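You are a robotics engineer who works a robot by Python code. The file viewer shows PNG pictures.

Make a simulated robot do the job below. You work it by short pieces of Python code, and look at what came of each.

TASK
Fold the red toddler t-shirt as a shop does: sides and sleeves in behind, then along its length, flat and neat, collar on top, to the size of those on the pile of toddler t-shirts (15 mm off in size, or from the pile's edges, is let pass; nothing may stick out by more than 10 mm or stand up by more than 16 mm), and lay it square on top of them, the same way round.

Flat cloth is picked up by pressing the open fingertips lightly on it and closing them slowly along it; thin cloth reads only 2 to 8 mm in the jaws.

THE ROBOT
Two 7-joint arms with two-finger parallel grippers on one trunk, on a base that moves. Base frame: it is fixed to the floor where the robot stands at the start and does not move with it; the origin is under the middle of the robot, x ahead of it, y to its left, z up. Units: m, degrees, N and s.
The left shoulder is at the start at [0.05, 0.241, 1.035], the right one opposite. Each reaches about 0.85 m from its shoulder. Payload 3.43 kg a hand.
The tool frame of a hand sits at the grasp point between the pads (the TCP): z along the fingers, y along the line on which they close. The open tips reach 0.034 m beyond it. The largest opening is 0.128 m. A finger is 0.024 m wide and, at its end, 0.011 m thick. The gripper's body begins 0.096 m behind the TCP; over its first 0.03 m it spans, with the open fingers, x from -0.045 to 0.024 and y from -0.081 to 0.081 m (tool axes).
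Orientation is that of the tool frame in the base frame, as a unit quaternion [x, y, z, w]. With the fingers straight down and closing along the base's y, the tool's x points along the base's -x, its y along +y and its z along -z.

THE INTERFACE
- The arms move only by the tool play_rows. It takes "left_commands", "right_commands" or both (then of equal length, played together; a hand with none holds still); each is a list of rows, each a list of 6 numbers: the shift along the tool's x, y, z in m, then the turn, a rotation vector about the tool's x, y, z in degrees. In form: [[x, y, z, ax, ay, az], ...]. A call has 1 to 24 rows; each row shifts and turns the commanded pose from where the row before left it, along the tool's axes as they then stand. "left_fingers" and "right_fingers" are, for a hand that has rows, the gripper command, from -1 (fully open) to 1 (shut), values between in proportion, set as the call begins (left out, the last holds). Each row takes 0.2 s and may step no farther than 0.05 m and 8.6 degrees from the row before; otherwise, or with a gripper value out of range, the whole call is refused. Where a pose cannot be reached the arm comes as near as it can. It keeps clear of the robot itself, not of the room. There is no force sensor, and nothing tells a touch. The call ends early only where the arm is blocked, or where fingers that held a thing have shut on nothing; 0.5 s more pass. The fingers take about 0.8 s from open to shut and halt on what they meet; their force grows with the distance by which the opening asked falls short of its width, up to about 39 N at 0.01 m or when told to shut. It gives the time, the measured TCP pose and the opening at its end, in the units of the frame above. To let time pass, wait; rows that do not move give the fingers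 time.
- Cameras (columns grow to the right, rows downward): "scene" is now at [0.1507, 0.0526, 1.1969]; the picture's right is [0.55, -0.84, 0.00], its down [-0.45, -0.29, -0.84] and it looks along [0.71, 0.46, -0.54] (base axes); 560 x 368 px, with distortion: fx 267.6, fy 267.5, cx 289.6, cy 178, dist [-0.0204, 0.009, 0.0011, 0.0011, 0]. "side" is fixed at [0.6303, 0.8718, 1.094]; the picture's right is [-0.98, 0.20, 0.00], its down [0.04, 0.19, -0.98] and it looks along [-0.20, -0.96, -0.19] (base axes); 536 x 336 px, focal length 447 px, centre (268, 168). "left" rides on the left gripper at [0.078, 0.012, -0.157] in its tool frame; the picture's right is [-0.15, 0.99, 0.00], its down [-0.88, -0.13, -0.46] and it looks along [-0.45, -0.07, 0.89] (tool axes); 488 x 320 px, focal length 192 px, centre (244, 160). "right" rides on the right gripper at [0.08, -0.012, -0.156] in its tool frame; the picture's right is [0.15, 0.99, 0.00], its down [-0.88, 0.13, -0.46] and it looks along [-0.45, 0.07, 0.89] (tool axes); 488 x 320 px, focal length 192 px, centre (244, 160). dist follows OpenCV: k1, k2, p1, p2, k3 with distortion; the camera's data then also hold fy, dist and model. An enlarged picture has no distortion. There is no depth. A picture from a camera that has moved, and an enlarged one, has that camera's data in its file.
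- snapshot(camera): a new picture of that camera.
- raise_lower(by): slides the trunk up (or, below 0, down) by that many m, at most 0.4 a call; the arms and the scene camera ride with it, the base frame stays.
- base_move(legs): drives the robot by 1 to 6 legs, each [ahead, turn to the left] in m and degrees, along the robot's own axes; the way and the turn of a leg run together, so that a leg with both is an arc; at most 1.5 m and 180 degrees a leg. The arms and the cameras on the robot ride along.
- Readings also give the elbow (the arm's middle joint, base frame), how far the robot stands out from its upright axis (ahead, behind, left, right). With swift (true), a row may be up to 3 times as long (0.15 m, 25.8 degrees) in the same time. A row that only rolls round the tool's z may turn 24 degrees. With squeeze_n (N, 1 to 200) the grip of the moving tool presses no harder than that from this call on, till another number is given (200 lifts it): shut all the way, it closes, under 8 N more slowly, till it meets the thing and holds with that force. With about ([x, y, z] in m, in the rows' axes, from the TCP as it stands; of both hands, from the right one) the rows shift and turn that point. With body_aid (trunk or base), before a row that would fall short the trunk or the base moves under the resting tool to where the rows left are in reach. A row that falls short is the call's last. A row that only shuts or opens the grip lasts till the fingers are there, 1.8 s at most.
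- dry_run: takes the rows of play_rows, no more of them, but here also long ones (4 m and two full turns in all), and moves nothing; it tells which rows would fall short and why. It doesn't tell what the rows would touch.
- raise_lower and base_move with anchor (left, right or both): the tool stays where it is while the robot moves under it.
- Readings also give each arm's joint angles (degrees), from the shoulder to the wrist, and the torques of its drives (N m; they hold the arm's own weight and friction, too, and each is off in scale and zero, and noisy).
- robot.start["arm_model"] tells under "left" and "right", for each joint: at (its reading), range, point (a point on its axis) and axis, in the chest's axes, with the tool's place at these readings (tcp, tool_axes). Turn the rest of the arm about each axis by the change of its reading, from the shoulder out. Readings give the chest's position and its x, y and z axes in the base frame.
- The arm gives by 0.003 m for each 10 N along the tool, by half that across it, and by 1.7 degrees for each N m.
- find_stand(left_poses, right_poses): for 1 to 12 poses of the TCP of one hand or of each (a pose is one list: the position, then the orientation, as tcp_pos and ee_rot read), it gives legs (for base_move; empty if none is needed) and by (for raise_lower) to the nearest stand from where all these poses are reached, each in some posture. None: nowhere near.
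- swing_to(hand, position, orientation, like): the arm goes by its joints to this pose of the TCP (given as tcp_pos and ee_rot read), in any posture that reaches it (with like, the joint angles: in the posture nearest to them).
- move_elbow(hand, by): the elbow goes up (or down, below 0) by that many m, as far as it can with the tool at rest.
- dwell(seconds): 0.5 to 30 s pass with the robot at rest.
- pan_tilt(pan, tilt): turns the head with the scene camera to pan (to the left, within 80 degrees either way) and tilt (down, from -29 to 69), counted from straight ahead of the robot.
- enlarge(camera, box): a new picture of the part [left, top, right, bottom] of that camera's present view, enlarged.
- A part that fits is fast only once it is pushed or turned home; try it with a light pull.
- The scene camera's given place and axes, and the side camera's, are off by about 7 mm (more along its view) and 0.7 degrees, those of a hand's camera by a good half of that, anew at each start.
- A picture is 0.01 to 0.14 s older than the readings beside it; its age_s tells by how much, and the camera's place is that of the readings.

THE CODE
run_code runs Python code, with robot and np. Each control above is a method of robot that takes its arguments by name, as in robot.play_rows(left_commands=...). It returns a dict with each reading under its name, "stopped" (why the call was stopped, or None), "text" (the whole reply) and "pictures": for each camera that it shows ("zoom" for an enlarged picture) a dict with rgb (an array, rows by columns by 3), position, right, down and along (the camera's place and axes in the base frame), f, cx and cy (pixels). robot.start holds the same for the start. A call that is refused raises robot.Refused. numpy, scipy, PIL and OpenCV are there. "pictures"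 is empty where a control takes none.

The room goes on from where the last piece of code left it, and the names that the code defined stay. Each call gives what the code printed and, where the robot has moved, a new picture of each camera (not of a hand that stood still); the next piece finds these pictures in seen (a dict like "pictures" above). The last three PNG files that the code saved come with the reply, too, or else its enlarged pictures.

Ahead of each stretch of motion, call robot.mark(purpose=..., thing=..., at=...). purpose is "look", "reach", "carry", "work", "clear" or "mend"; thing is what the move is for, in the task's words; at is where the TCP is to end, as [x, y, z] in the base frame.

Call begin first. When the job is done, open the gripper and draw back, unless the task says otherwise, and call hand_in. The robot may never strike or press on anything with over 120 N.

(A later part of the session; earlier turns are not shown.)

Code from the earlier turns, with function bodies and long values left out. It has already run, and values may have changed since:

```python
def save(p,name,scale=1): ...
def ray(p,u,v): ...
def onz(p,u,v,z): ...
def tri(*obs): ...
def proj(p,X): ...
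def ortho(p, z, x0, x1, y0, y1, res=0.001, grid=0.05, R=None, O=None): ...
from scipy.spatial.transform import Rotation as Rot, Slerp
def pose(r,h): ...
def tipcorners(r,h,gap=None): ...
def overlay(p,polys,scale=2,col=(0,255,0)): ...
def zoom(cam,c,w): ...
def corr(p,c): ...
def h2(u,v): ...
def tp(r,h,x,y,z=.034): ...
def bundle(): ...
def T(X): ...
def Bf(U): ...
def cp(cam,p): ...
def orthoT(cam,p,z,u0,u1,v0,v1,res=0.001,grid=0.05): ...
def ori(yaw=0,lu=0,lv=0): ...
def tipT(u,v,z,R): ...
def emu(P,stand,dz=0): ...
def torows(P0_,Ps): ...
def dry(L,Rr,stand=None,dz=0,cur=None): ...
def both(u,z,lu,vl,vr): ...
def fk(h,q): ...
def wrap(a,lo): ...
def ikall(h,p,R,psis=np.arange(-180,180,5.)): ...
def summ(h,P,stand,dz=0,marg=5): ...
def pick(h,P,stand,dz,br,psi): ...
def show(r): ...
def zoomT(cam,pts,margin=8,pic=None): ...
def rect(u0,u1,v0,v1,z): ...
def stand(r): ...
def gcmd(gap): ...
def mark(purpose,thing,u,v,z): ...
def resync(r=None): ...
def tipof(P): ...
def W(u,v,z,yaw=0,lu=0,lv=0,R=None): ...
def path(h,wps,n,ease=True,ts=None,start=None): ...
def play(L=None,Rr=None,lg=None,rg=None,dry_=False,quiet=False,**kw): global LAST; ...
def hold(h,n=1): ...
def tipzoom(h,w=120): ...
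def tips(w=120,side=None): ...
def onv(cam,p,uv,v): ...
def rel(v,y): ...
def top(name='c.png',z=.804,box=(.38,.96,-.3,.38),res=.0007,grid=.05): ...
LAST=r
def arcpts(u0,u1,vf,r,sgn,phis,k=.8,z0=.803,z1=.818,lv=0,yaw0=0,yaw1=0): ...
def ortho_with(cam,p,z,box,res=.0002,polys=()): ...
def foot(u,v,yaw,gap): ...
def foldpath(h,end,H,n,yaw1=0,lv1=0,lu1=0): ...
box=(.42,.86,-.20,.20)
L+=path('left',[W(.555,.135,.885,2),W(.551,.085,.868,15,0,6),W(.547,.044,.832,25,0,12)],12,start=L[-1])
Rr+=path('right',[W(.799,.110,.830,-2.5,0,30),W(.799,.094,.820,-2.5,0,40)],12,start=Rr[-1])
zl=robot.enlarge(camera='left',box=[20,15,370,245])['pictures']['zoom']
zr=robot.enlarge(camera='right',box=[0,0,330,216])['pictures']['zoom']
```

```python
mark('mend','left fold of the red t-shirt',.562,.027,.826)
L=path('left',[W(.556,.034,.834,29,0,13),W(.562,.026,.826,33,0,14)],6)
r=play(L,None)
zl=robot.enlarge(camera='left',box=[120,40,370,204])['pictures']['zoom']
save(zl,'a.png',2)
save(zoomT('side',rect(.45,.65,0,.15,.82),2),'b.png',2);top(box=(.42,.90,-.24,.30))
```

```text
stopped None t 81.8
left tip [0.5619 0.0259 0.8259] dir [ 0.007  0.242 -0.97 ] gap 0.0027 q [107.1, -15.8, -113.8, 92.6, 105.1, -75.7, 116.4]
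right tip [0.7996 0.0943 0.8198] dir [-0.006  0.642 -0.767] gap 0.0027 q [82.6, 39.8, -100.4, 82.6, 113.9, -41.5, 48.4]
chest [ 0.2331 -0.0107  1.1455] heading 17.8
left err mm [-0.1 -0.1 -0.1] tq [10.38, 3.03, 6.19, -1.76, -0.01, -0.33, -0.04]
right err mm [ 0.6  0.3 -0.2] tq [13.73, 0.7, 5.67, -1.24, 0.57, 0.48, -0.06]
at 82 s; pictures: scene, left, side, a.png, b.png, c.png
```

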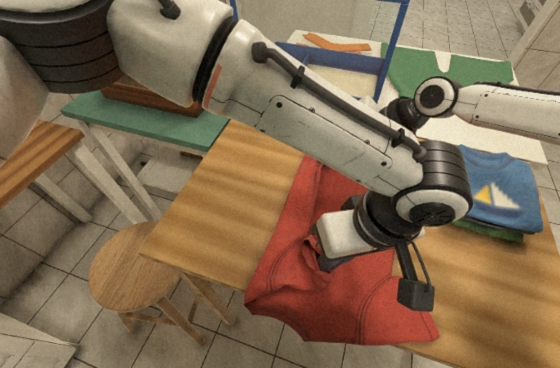

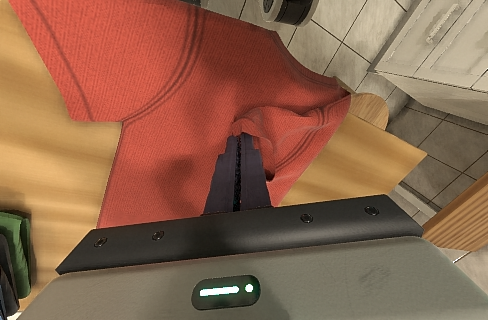

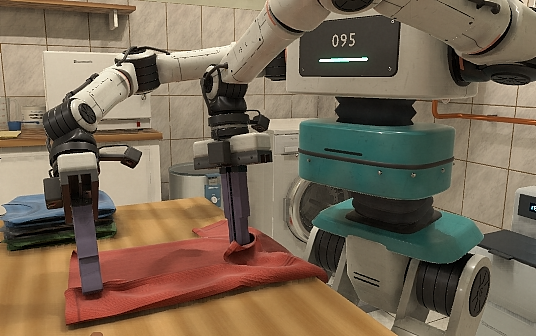

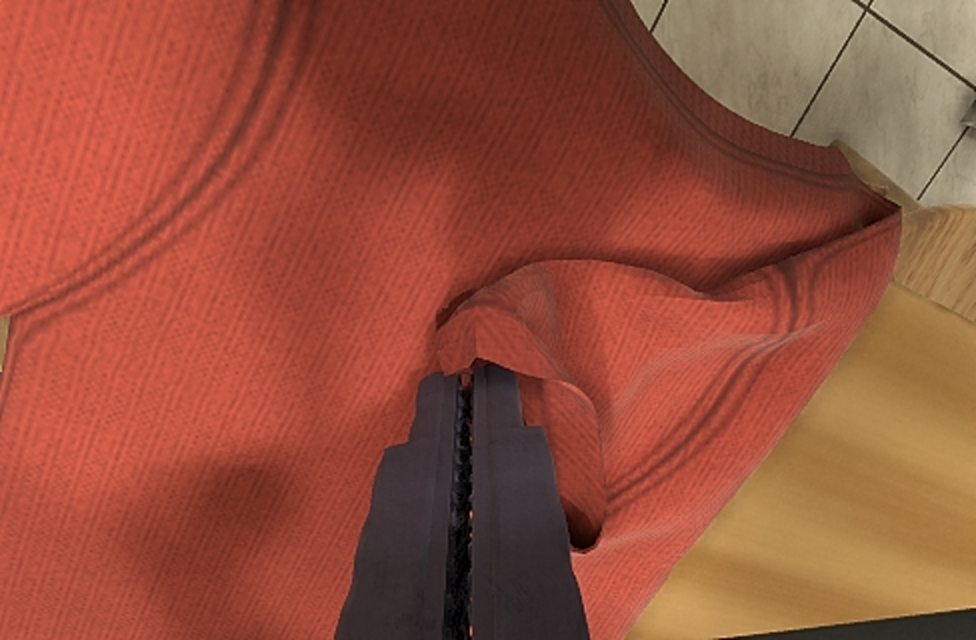

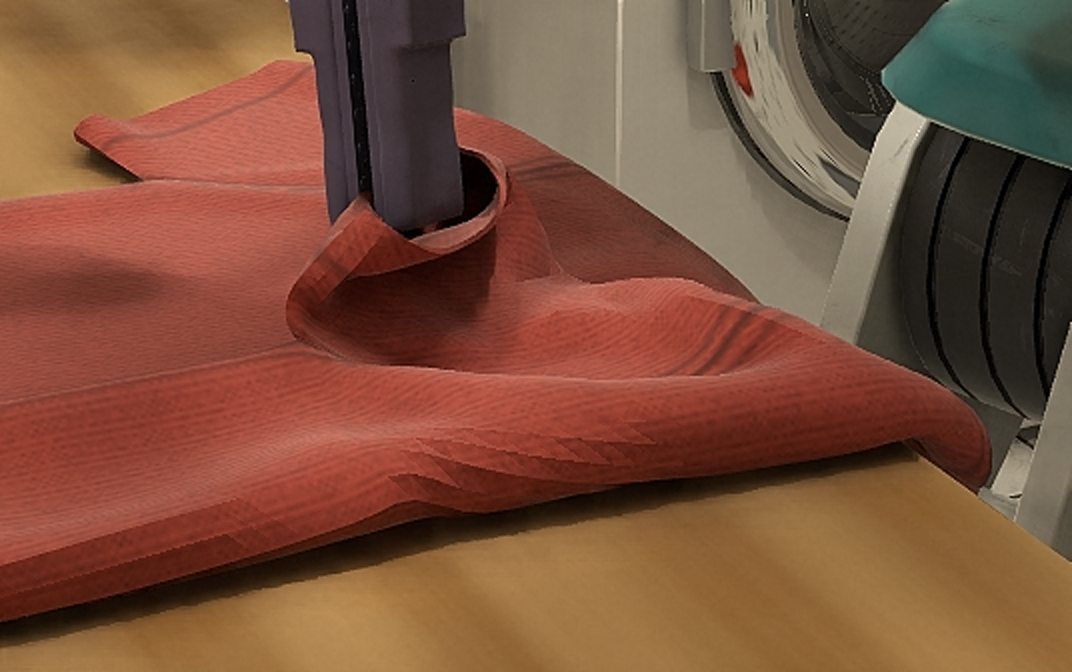

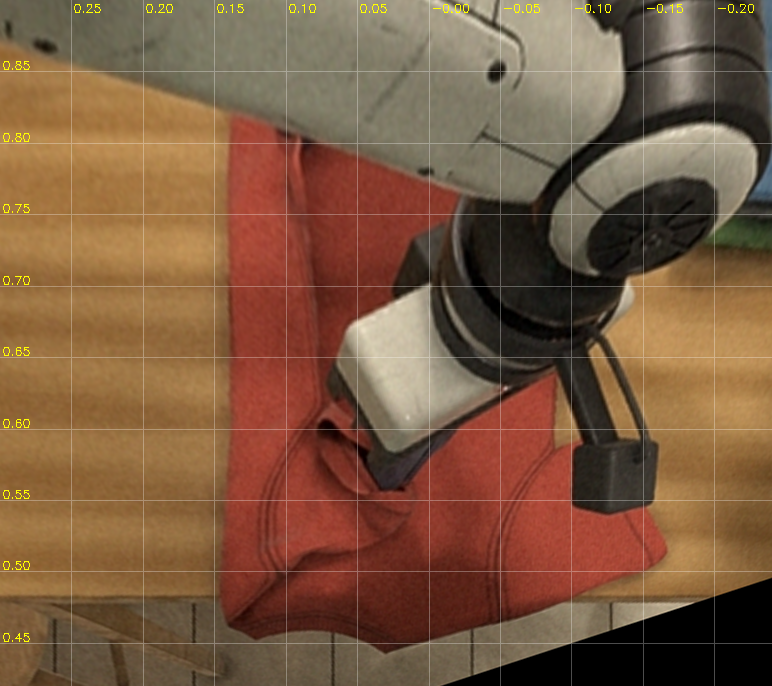

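```python
mark('mend','left fold of the red t-shirt',.561,.258,.828)
L=path('left',[W(.556,.09,.868,15,0,6),W(.556,.17,.88,-8),W(.559,.232,.856,-27),W(.561,.258,.828,-35)],18)
Rr=path('right',[W(.799,.108,.829,-3,0,32),W(.799,.130,.835,-3,0,22),W(.800,.152,.828,-3,0,12),W(.800,.163,.818,-3,0,8)],18)
play(L,Rr,dry_=True)
r=play(L,Rr)
tips(170,side=rect(.45,.65,.1,.28,.82));top(box=(.42,.90,-.24,.32))
```

```text
left max step 0.0237 6.5
right max step 0.0084 2.9
every row is in reach
stopped None t 85.9
left tip [0.5611 0.2583 0.8278] dir [-0.     0.004 -1.   ] gap 0.0024 q [104.1, 38.7, -115.7, 115.9, 92.8, -70.4, 21.2]
right tip [0.7999 0.1629 0.8183] dir [-0.004  0.14  -0.99 ] gap 0.0027 q [91.9, 2.9, -108.9, 49.7, 107.9, -70.0, 64.4]
chest [ 0.2332 -0.0106  1.1448] heading 17.8
left err mm [ 0.1  0.3 -0.2] tq [10.18, -0.51, 6.23, -1.14, -0.02, -0.14, -0.21]
right err mm [-0.1 -0.1  0.3] tq [16.11, 1.15, 3.63, -2.56, 0.2, 0.16, 0.01]
at 86 s; pictures: scene, right, left, side, a.png, b.png, c.png
```

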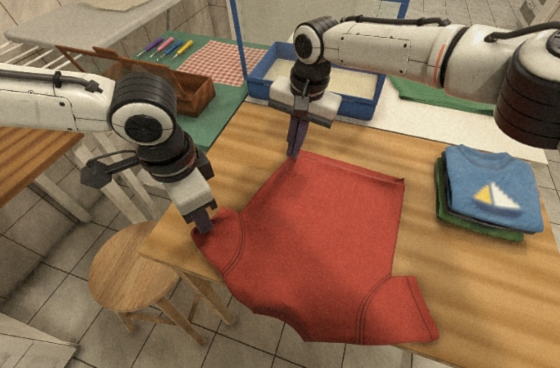

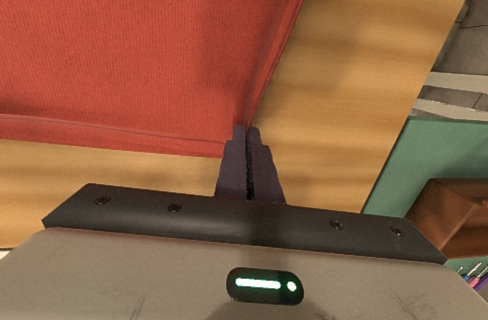

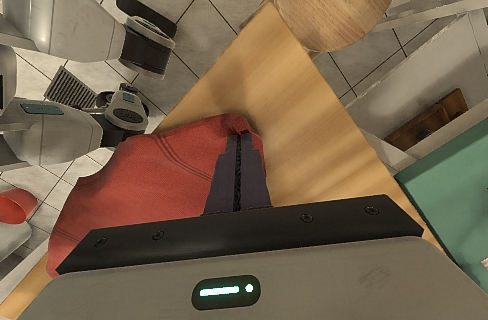

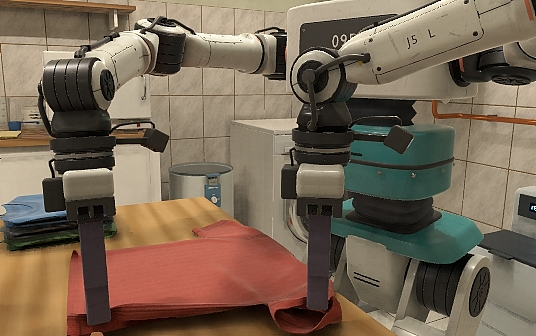

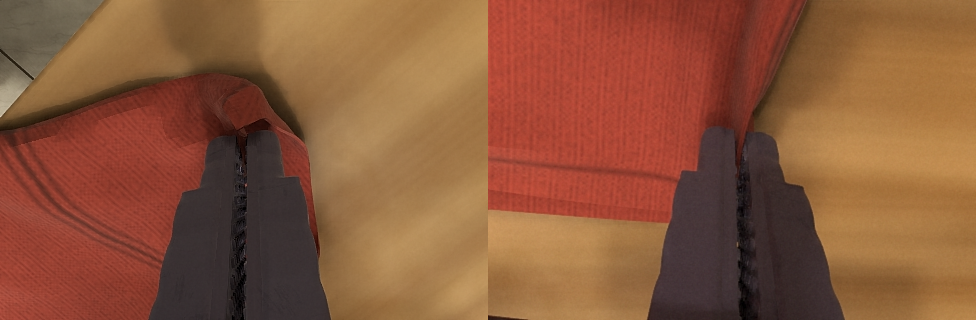

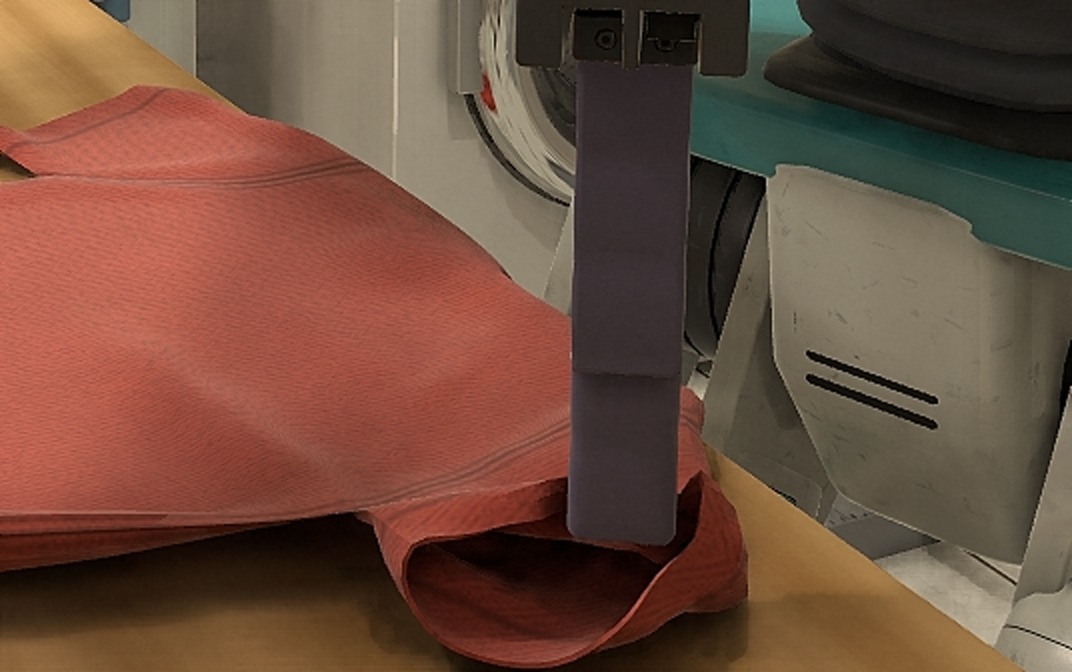

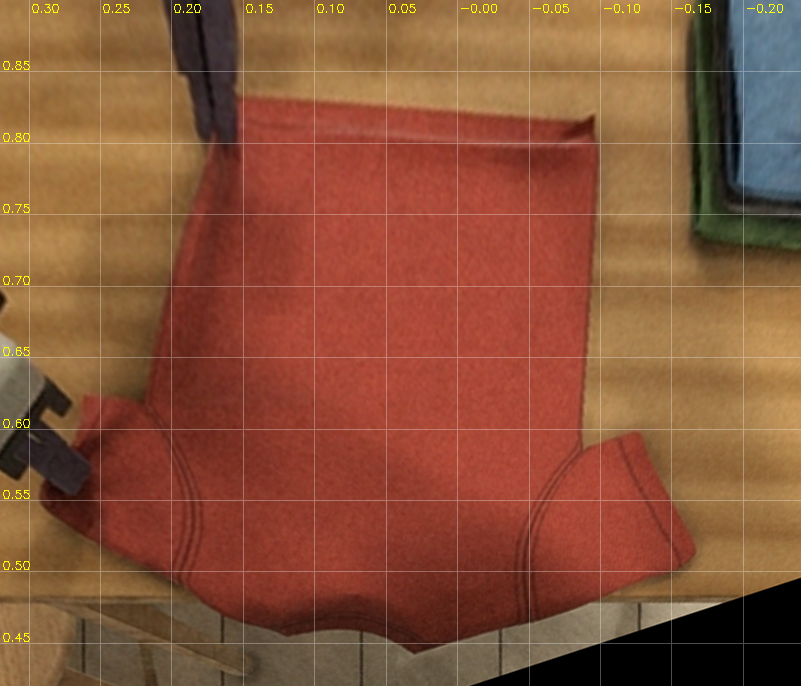

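```python
mark('work','fold the left side and sleeve of the red t-shirt in',.545,.045,.826)
L=path('left',[W(.559,.225,.850,-27),W(.556,.185,.868,-15,0,3),W(.552,.135,.873,2,0,9),W(.548,.085,.857,18,0,16),W(.545,.045,.826,28,0,22)],20)
Rr=path('right',[W(.800,.151,.826,-3,0,13),W(.799,.135,.833,-3,0,20),W(.798,.116,.835,-3,0,29),W(.797,.096,.830,-3,0,38),W(.796,.080,.820,-3,0,45)],20)
play(L,Rr,dry_=True)
```

```text
left max step 0.0181 6.1
right max step 0.0083 3.1
every row is in reach
at 86 s; pictures: scene, side
```

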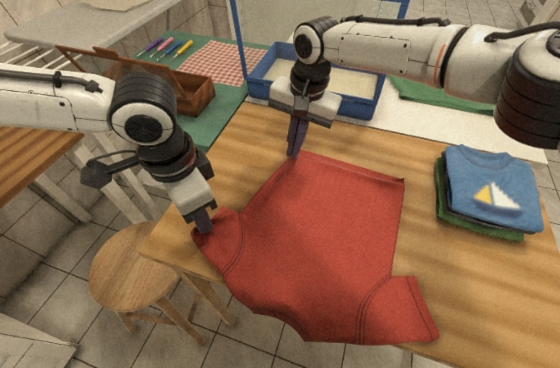

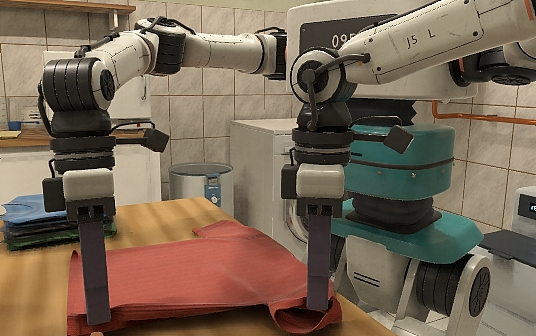

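```python
r=play(L,Rr)
zl=robot.enlarge(camera='left',box=[120,40,370,204])['pictures']['zoom']
save(zl,'a.png',2)
save(zoomT('side',rect(.45,.85,-.05,.17,.81)),'b.png',2);top(box=(.42,.90,-.24,.30))
```

```text
stopped None t 90.9
left tip [0.5449 0.0459 0.826 ] dir [ 0.002  0.372 -0.928] gap 0.0024 q [94.6, -14.6, -105.5, 93.0, 93.1, -95.0, 116.5]
right tip [0.7961 0.0798 0.8207] dir [-0.002  0.706 -0.708] gap 0.0027 q [77.9, 45.0, -96.0, 85.5, 116.6, -39.3, 42.8]
chest [ 0.2331 -0.0105  1.1439] heading 17.8
left err mm [-0.1  0.9  0. ] tq [9.25, 0.94, 7.03, -0.67, 0.01, -0.51, -0.13]
right err mm [ 0.1 -0.2  0.7] tq [13.89, 1.19, 5.58, -0.82, 0.54, 0.39, 0.03]
at 91 s; pictures: scene, right, left, side, a.png, b.png, c.png
```

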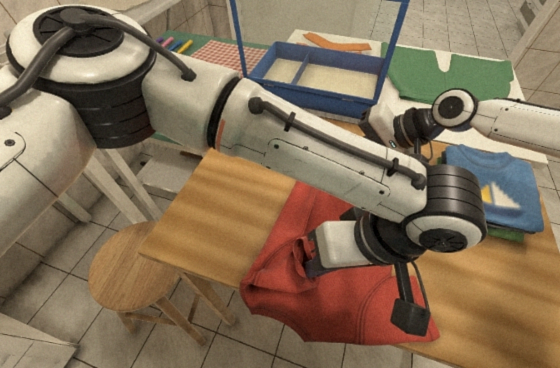

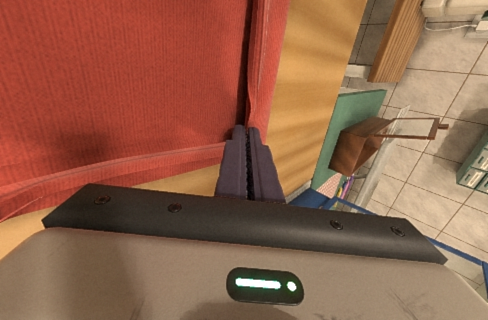

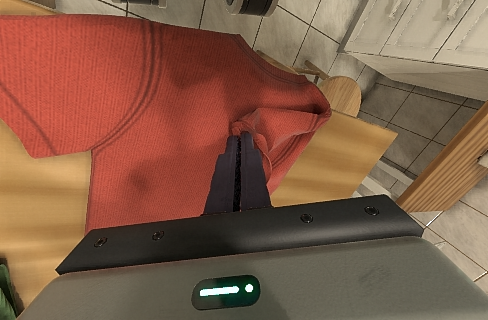

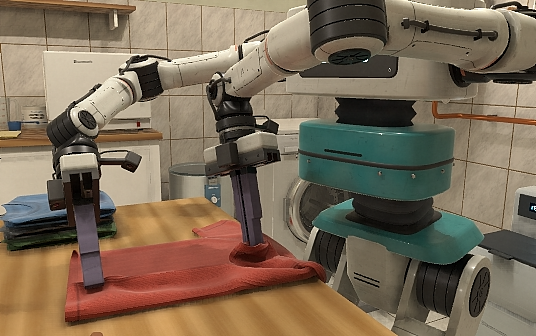

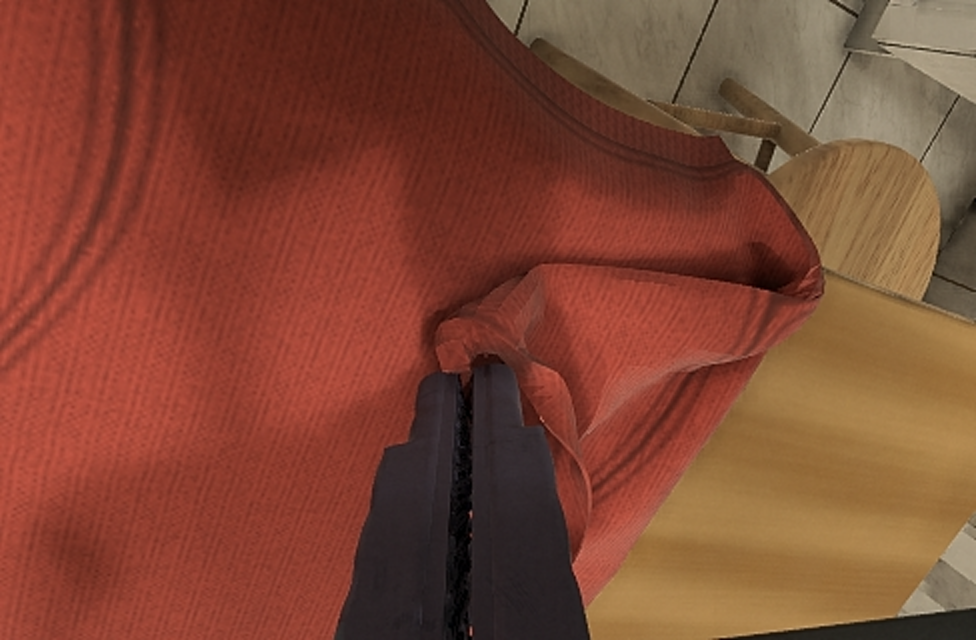

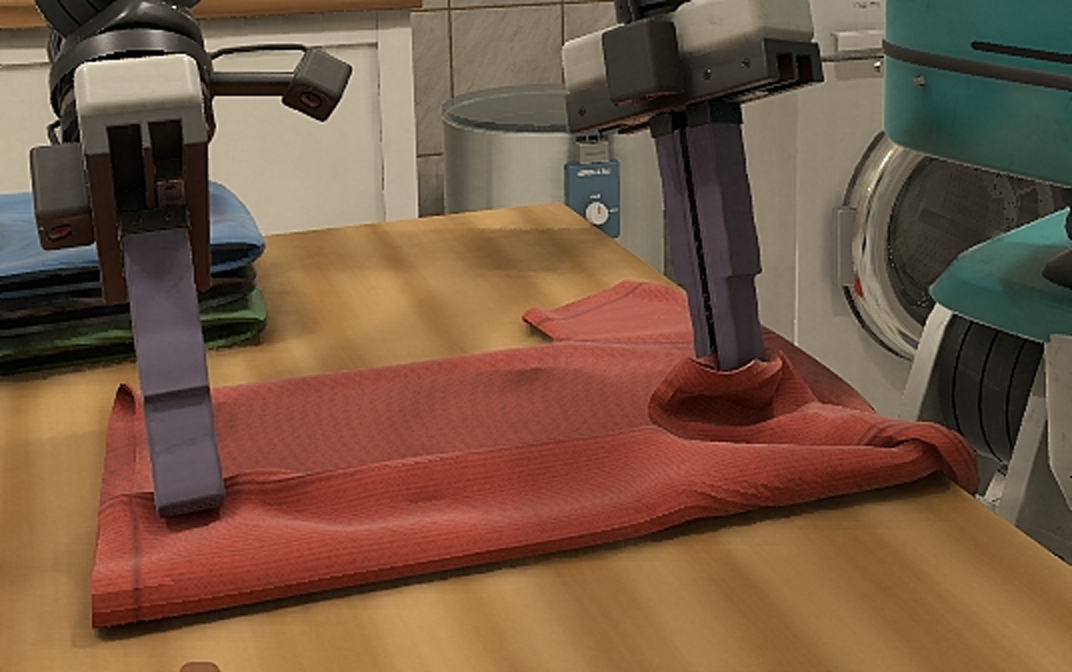

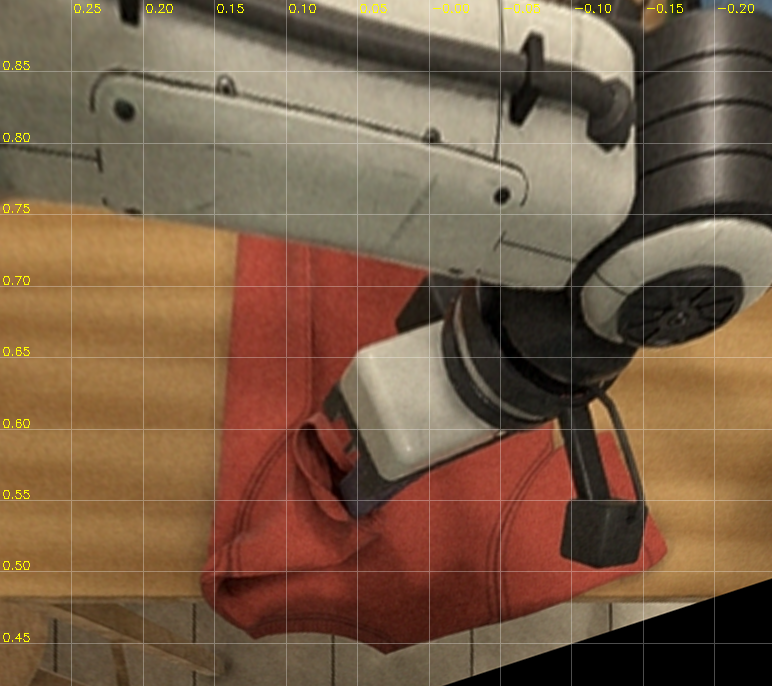

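```python
mark('clear','left side and sleeve of the red t-shirt',.565,.01,.875)
L=path('left',[W(.549,.034,.825,28,0,20),W(.555,.020,.826,28,0,15),W(.561,.008,.838,27,0,10),W(.565,.010,.875,22,0,3)],10,ease=False)
Rr=path('right',[W(.796,.070,.828,-3,0,43),W(.796,.058,.832,-3,0,40),W(.795,.045,.846,-3,0,35),W(.785,.02,.885,-3,0,25)],10,ease=False)
play(L,Rr,dry_=True)
r=play(L,Rr,lg=.024,rg=.024)
zl=robot.enlarge(camera='left',box=[120,40,370,204])['pictures']['zoom']
save(zl,'a.png',2)
save(zoomT('side',rect(.45,.85,-.05,.17,.81)),'b.png',2);top(box=(.42,.90,-.24,.30))
```

```text
left max step 0.0104 2.4
right max step 0.0105 2.2
every row is in reach
stopped None t 93.6
left tip [0.5648 0.0102 0.8751] dir [ 0.009  0.055 -0.998] gap 0.0246 q [95.1, -3.5, -94.1, 98.6, 93.6, -87.9, 106.2]
right tip [0.7848 0.019  0.8855] dir [ 0.003  0.421 -0.907] gap 0.0237 q [98.2, 45.6, -104.0, 93.0, 107.5, -59.5, 63.1]
chest [ 0.233  -0.0109  1.1441] heading 17.8
left err mm [-0.2  0.2  0.1] tq [10.91, -0.03, 7.5, -1.19, 0.25, -0.3, -0.16]
right err mm [-0.2 -1.   0.5] tq [13.57, -0.51, 5.49, -2.09, 0.37, 0.27, -0.02]
at 94 s; pictures: scene, right, left, side, a.png, b.png, c.png
```

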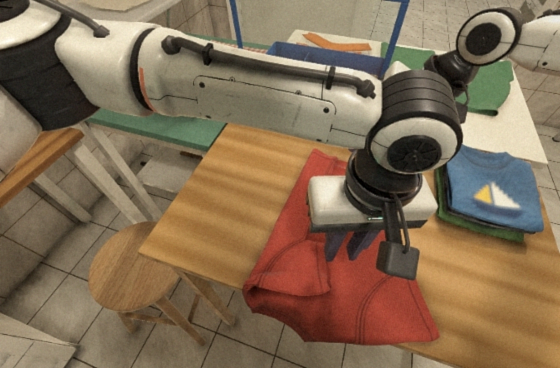

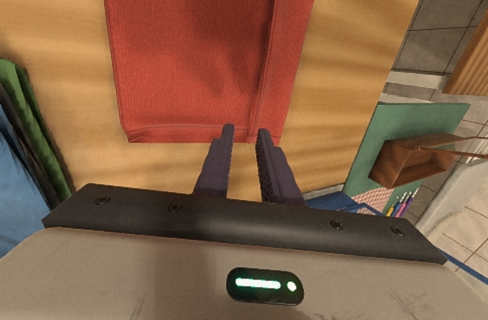

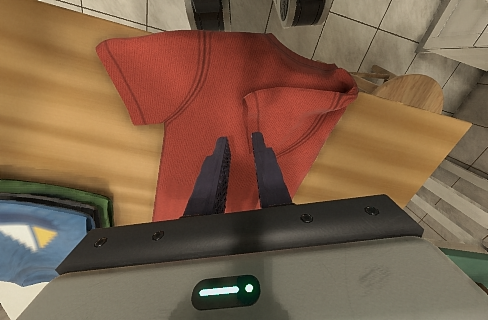

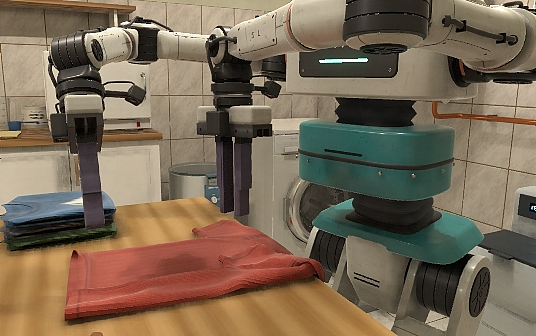

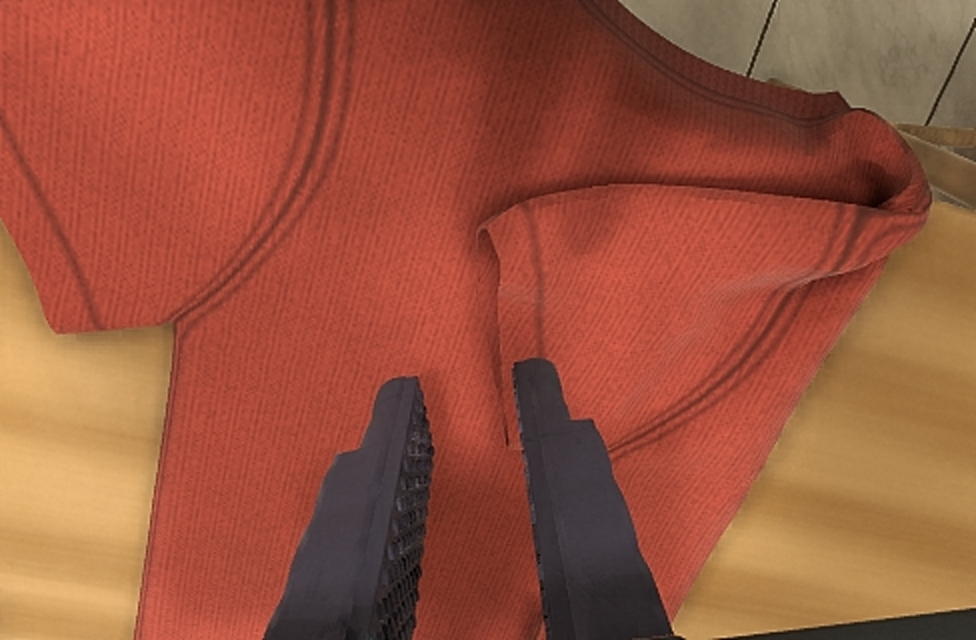

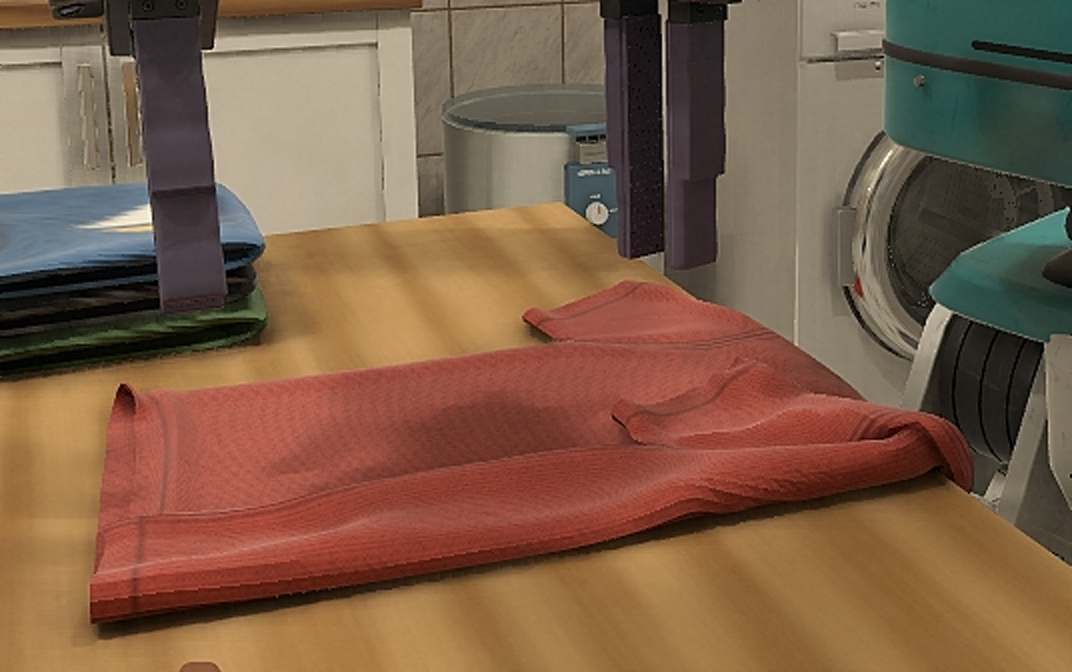

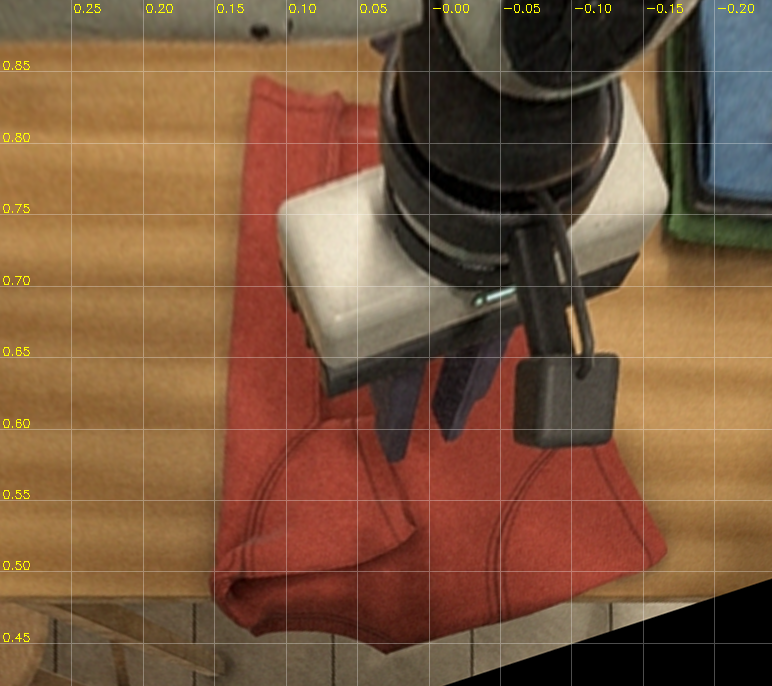

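```python
st,dz=stand(LAST);turn=-19.0
def pre(u,v,z,yaw):
    d=Rot.from_euler('z',-turn,degrees=True).apply([u-st[0],v-st[1],0]);return W(st[0]+d[0],st[1]+d[1],z,yaw-turn)
a_,b_=pre(.785,-.086,.865,-4),pre(.52,-.152,.865,10);print(a_[0],b_[0])
L=path('left',[W(.60,.11,.885,20),W(.71,.15,.88,17),a_],15);Rr=path('right',[W(.73,-.075,.895,8,0,12),W(.63,-.095,.885,20,0,3),b_],15)
play(L,Rr,dry_=True)
st2_=(st[0],st[1],st[2]+turn)
for n,L_,R_ in[('pick',tipT(.787,-.088,.8,ori(-4)),tipT(.52,-.152,.8,ori(10))),('drag',tipT(.805,-.075,.815,ori(0,0,-8)),tipT(.54,-.165,.82,ori(14))),('place',tipT(.805,.005,.82,ori(0,0,-45)),tipT(.54,.105,.83,ori(-14,0,-15)))]:
    print(n,summ('left',L_,st2_,dz),summ('right',R_,st2_,dz))
```

```text
[0.7794 0.0978 0.865 ] [ 0.5503 -0.0509  0.865 ]
left max step 0.0367 1.0
right max step 0.0336 4.7
every row is in reach
pick q4= 33 W=[ 0.56 -0.07 -0.07]  (0, 0):60..130 (0, 1):60..130 q4=135 W=[ 0.29 -0.14 -0.07]  (0, 0):50..110 (0, 1):50..110
drag q4= 41 W=[ 0.57 -0.01 -0.06]  (0, 0):40..160 (0, 1):40..160 q4=133 W=[ 0.31 -0.15 -0.05]  (0, 0):50..110 (0, 1):50..110
place q4= 65 W=[ 0.57  0.22 -0.13]  (0, 0):70..160 (0, 1):80..160 q4= 76 W=[ 0.3   0.19 -0.05]
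at 94 s; pictures: scene, side
```

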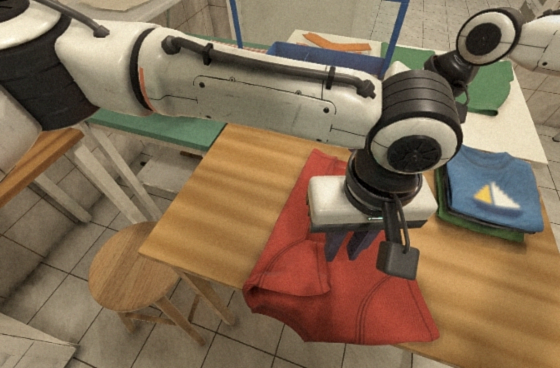

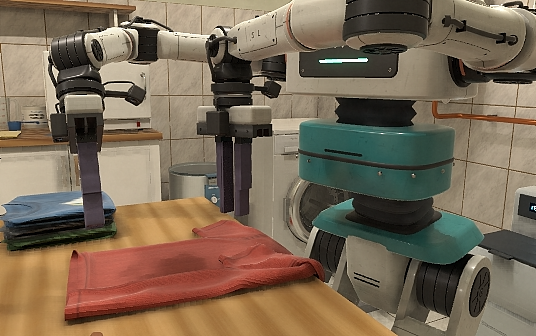

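```python
mark('reach','right sleeve and right side of the red t-shirt',.52,-.152,.865)
r=play(L,Rr,lg=.030,rg=.034,quiet=True)
r=robot.base_move(legs=[[0.008,-19]]);LAST=r;resync();show(r)
zl=tipzoom('left',160);zr=tipzoom('right',160)
save(np.hstack([ortho_with('left',zl,.806,(.72,.85,-.14,-.03),polys=foot(.785,-.088,-4,.03)),ortho_with('right',zr,.808,(.47,.60,-.20,-.09),polys=foot(.52,-.153,10,.034))]),'a.png')
top(box=(.42,.90,-.24,.30))
```

```text
stopped None t 98.5
left tip [ 0.7933 -0.0799  0.8653] dir [-0.    -0.002 -1.   ] gap 0.0294 q [89.7, -11.7, -92.3, 39.5, 91.6, -88.2, 48.3]
right tip [ 0.529  -0.1483  0.8652] dir [ 0.  0. -1.] gap 0.0336 q [107.4, 39.9, -109.9, 136.8, 93.1, -74.6, 83.2]
chest [ 0.2413 -0.0088  1.1456] heading -0.8
at 98 s; pictures: scene, right, left, side, a.png, c.png
```

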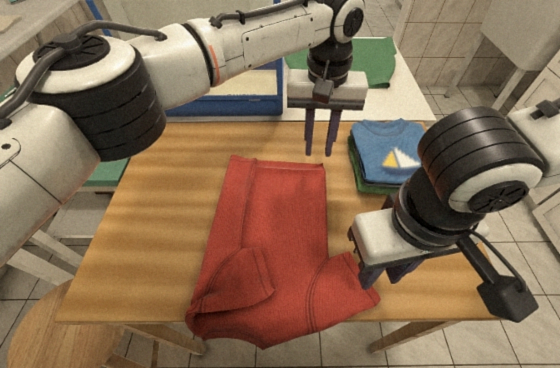

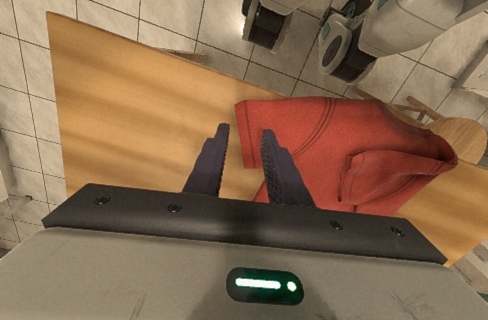

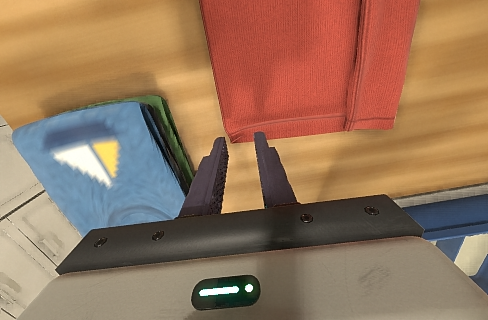

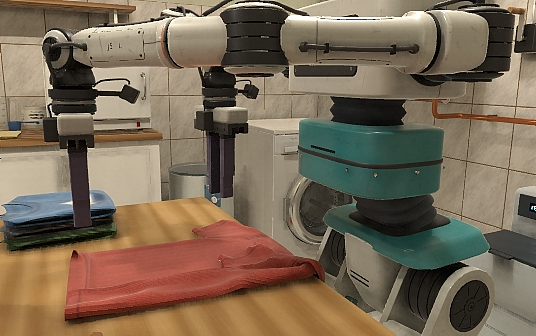

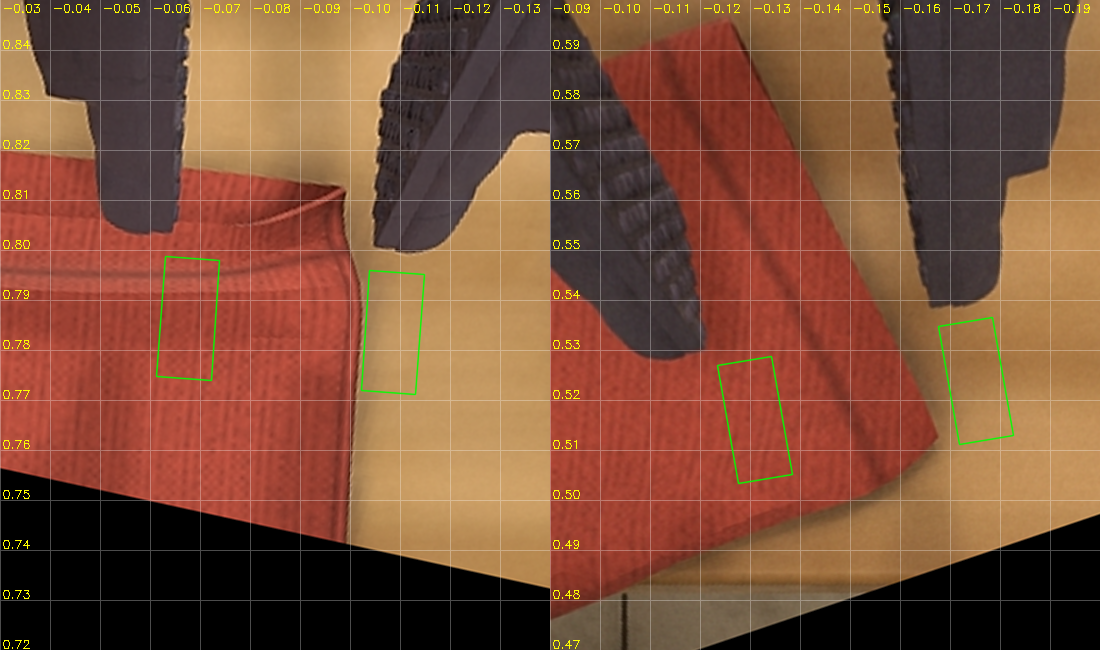

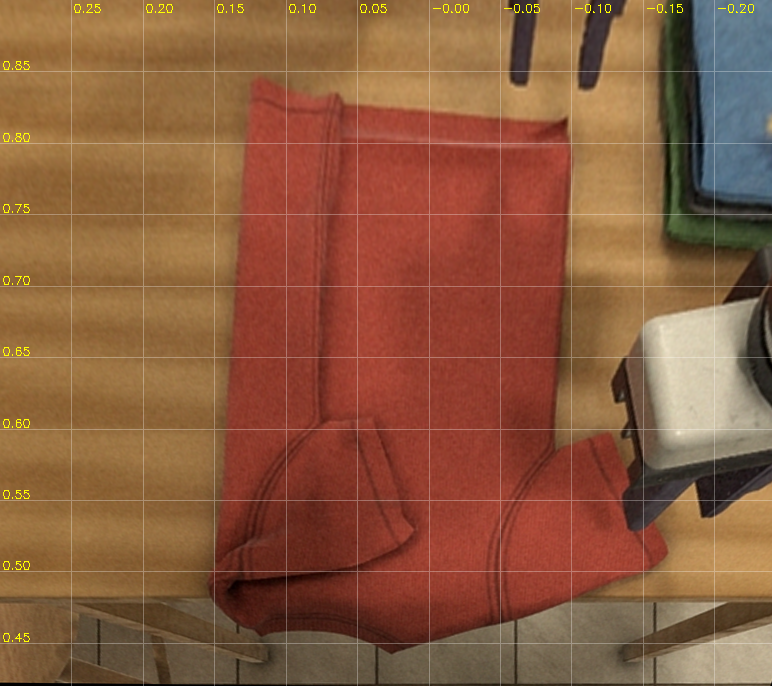

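```python
mark('reach','right sleeve and right side of the red t-shirt',.522,-.154,.8)
r=play(path('left',[W(.784,-.090,.82,-4),W(.783,-.090,.8005,-4)],8),path('right',[W(.522,-.154,.82,12,0,3),W(.522,-.154,.7998,12,0,3)],8))
mark('work','pinch the right sleeve and right side of the red t-shirt',.522,-.154,.8)
r=play(path('left',[W(.784,-.079,.8005,-4)],6,ease=False),path('right',[W(.522,-.154,.7998,12,0,3)],6),lg=0,rg=0,squeeze_n=7)
tips(130,side=rect(.48,.82,-.18,-.07,.81))
```

```text
stopped None t 100.5
left tip [ 0.7832 -0.0909  0.8022] dir [ 0.002 -0.002 -1.   ] gap 0.0297 q [83.0, -13.6, -94.0, 38.0, 87.6, -83.1, 49.1]
right tip [ 0.5212 -0.1546  0.8013] dir [ 0.001  0.048 -0.999] gap 0.0336 q [98.1, 42.7, -116.7, 137.3, 78.0, -68.6, 82.5]
chest [ 0.2408 -0.0089  1.1459] heading -0.8
left err mm [ 0.2 -0.9  1.7] tq [12.46, -1.17, 3.73, -0.39, 0.12, -0.12, -0.03]
right err mm [-0.8 -0.6  1.5] tq [8.86, 0.09, 2.55, -1.47, 0.0, 0.01, -0.09]
stopped None t 102.8
left tip [ 0.7841 -0.0793  0.8023] dir [ 0.004  0.001 -1.   ] gap 0.0027 q [83.1, -10.9, -93.9, 41.8, 87.2, -83.2, 49.9]
right tip [ 0.5216 -0.1536  0.8022] dir [ 0.001  0.052 -0.999] gap 0.0027 q [98.1, 42.7, -116.5, 137.4, 78.0, -68.6, 82.4]
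chest [ 0.2409 -0.009   1.1457] heading -0.8
left err mm [ 0.1 -0.3  1.8] tq [12.44, -1.51, 4.0, -0.72, -0.03, -0.05, -0.12]
right err mm [-0.4  0.4  2.4] tq [8.23, 0.0, 2.11, -1.02, 0.31, -0.09, 0.01]
at 103 s; pictures: scene, right, left, side, a.png, b.png
```

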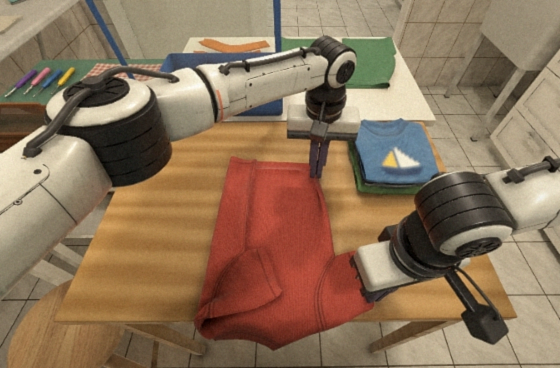

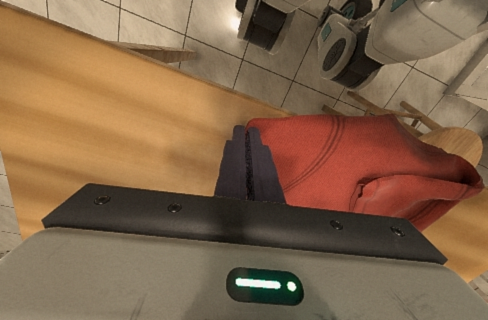

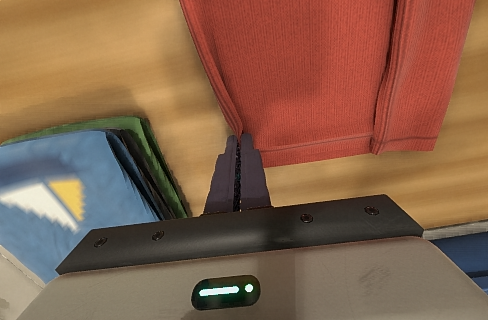

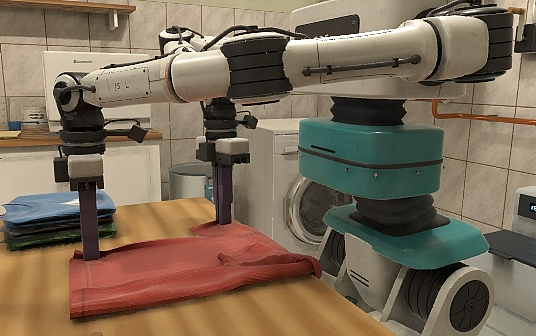

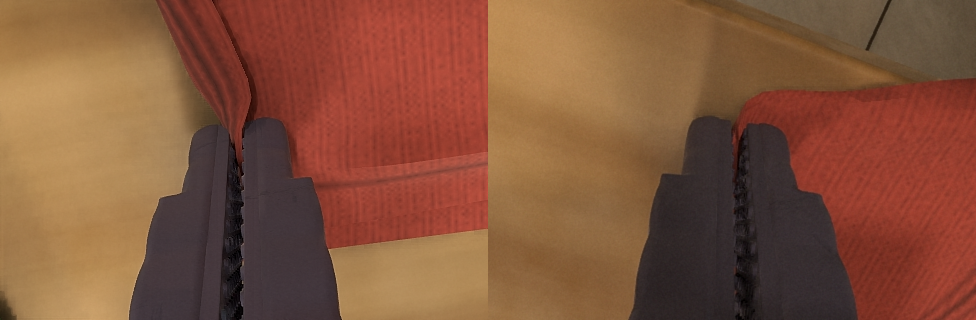

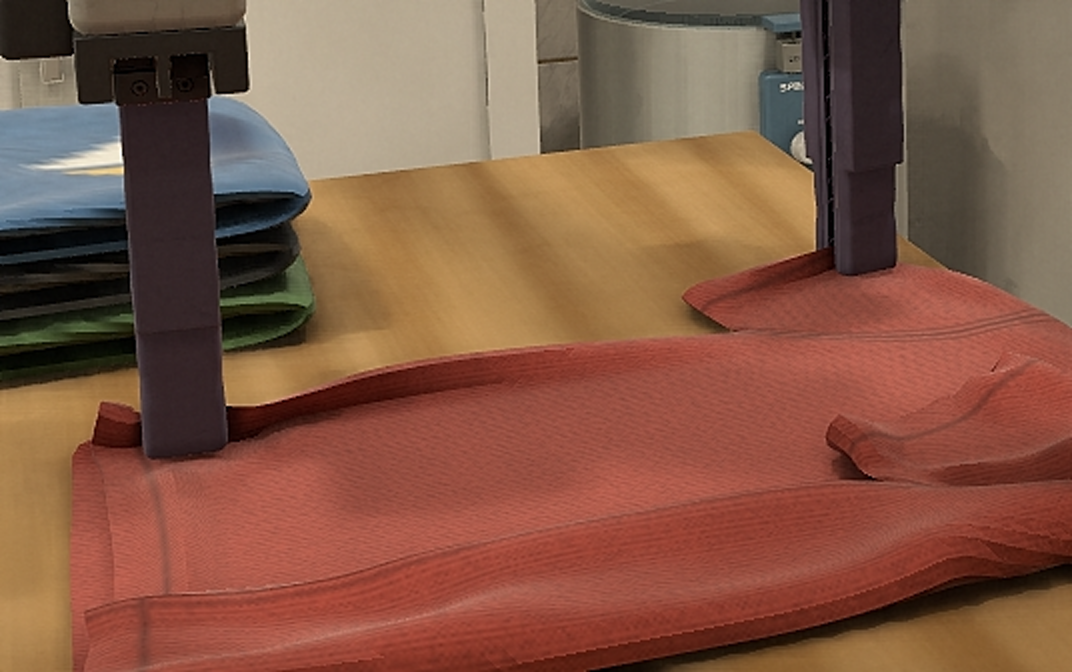

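```python
p=top(box=(.42,.90,-.24,.30))
```

```text
at 103 s; pictures: c.png
```

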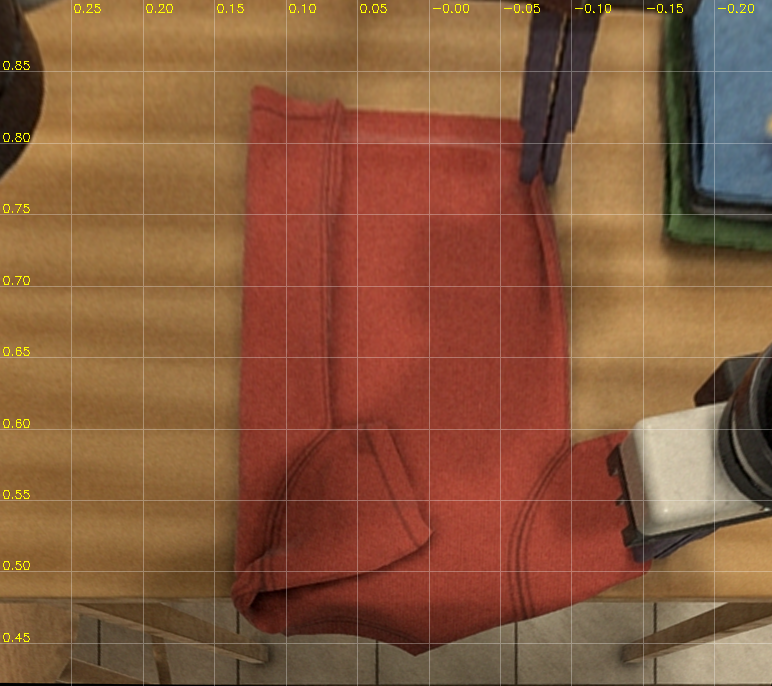

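```python
mark('work','fold the right side and sleeve of the red t-shirt in',.538,-.157,.812)
L=path('left',[W(.788,-.078,.810,-3,0,-3),W(.800,-.077,.811,0,0,-8)],6);Rr=path('right',[W(.526,-.154,.810,12,0,1),W(.539,-.157,.812,13,0,0)],6)
play(L,Rr,dry_=True)
r=play(L,Rr,lg=0,rg=0,squeeze_n=20)
tips(160);p=top(box=(.42,.90,-.24,.30))
```

```text
left max step 0.0051 2.4
right max step 0.0053 1.0
every row is in reach
stopped None t 105.0
left tip [ 0.7999 -0.0776  0.8106] dir [-0.002 -0.139 -0.99 ] gap 0.0024 q [83.2, -4.8, -91.6, 45.6, 91.0, -78.4, 50.9]
right tip [ 0.5394 -0.1573  0.8125] dir [-0.    -0.002 -1.   ] gap 0.0027 q [100.9, 39.9, -115.9, 133.9, 82.9, -70.9, 79.4]
chest [ 0.2415 -0.009   1.1453] heading -0.8
left err mm [-0.1 -0.6 -0.4] tq [14.53, -1.69, 5.39, -0.04, 0.08, 0.04, -0.05]
right err mm [ 0.4 -0.3  0.5] tq [9.36, 0.63, 3.34, -0.69, 0.2, 0.01, 0.0]
at 105 s; pictures: scene, right, left, side, a.png, c.png
```

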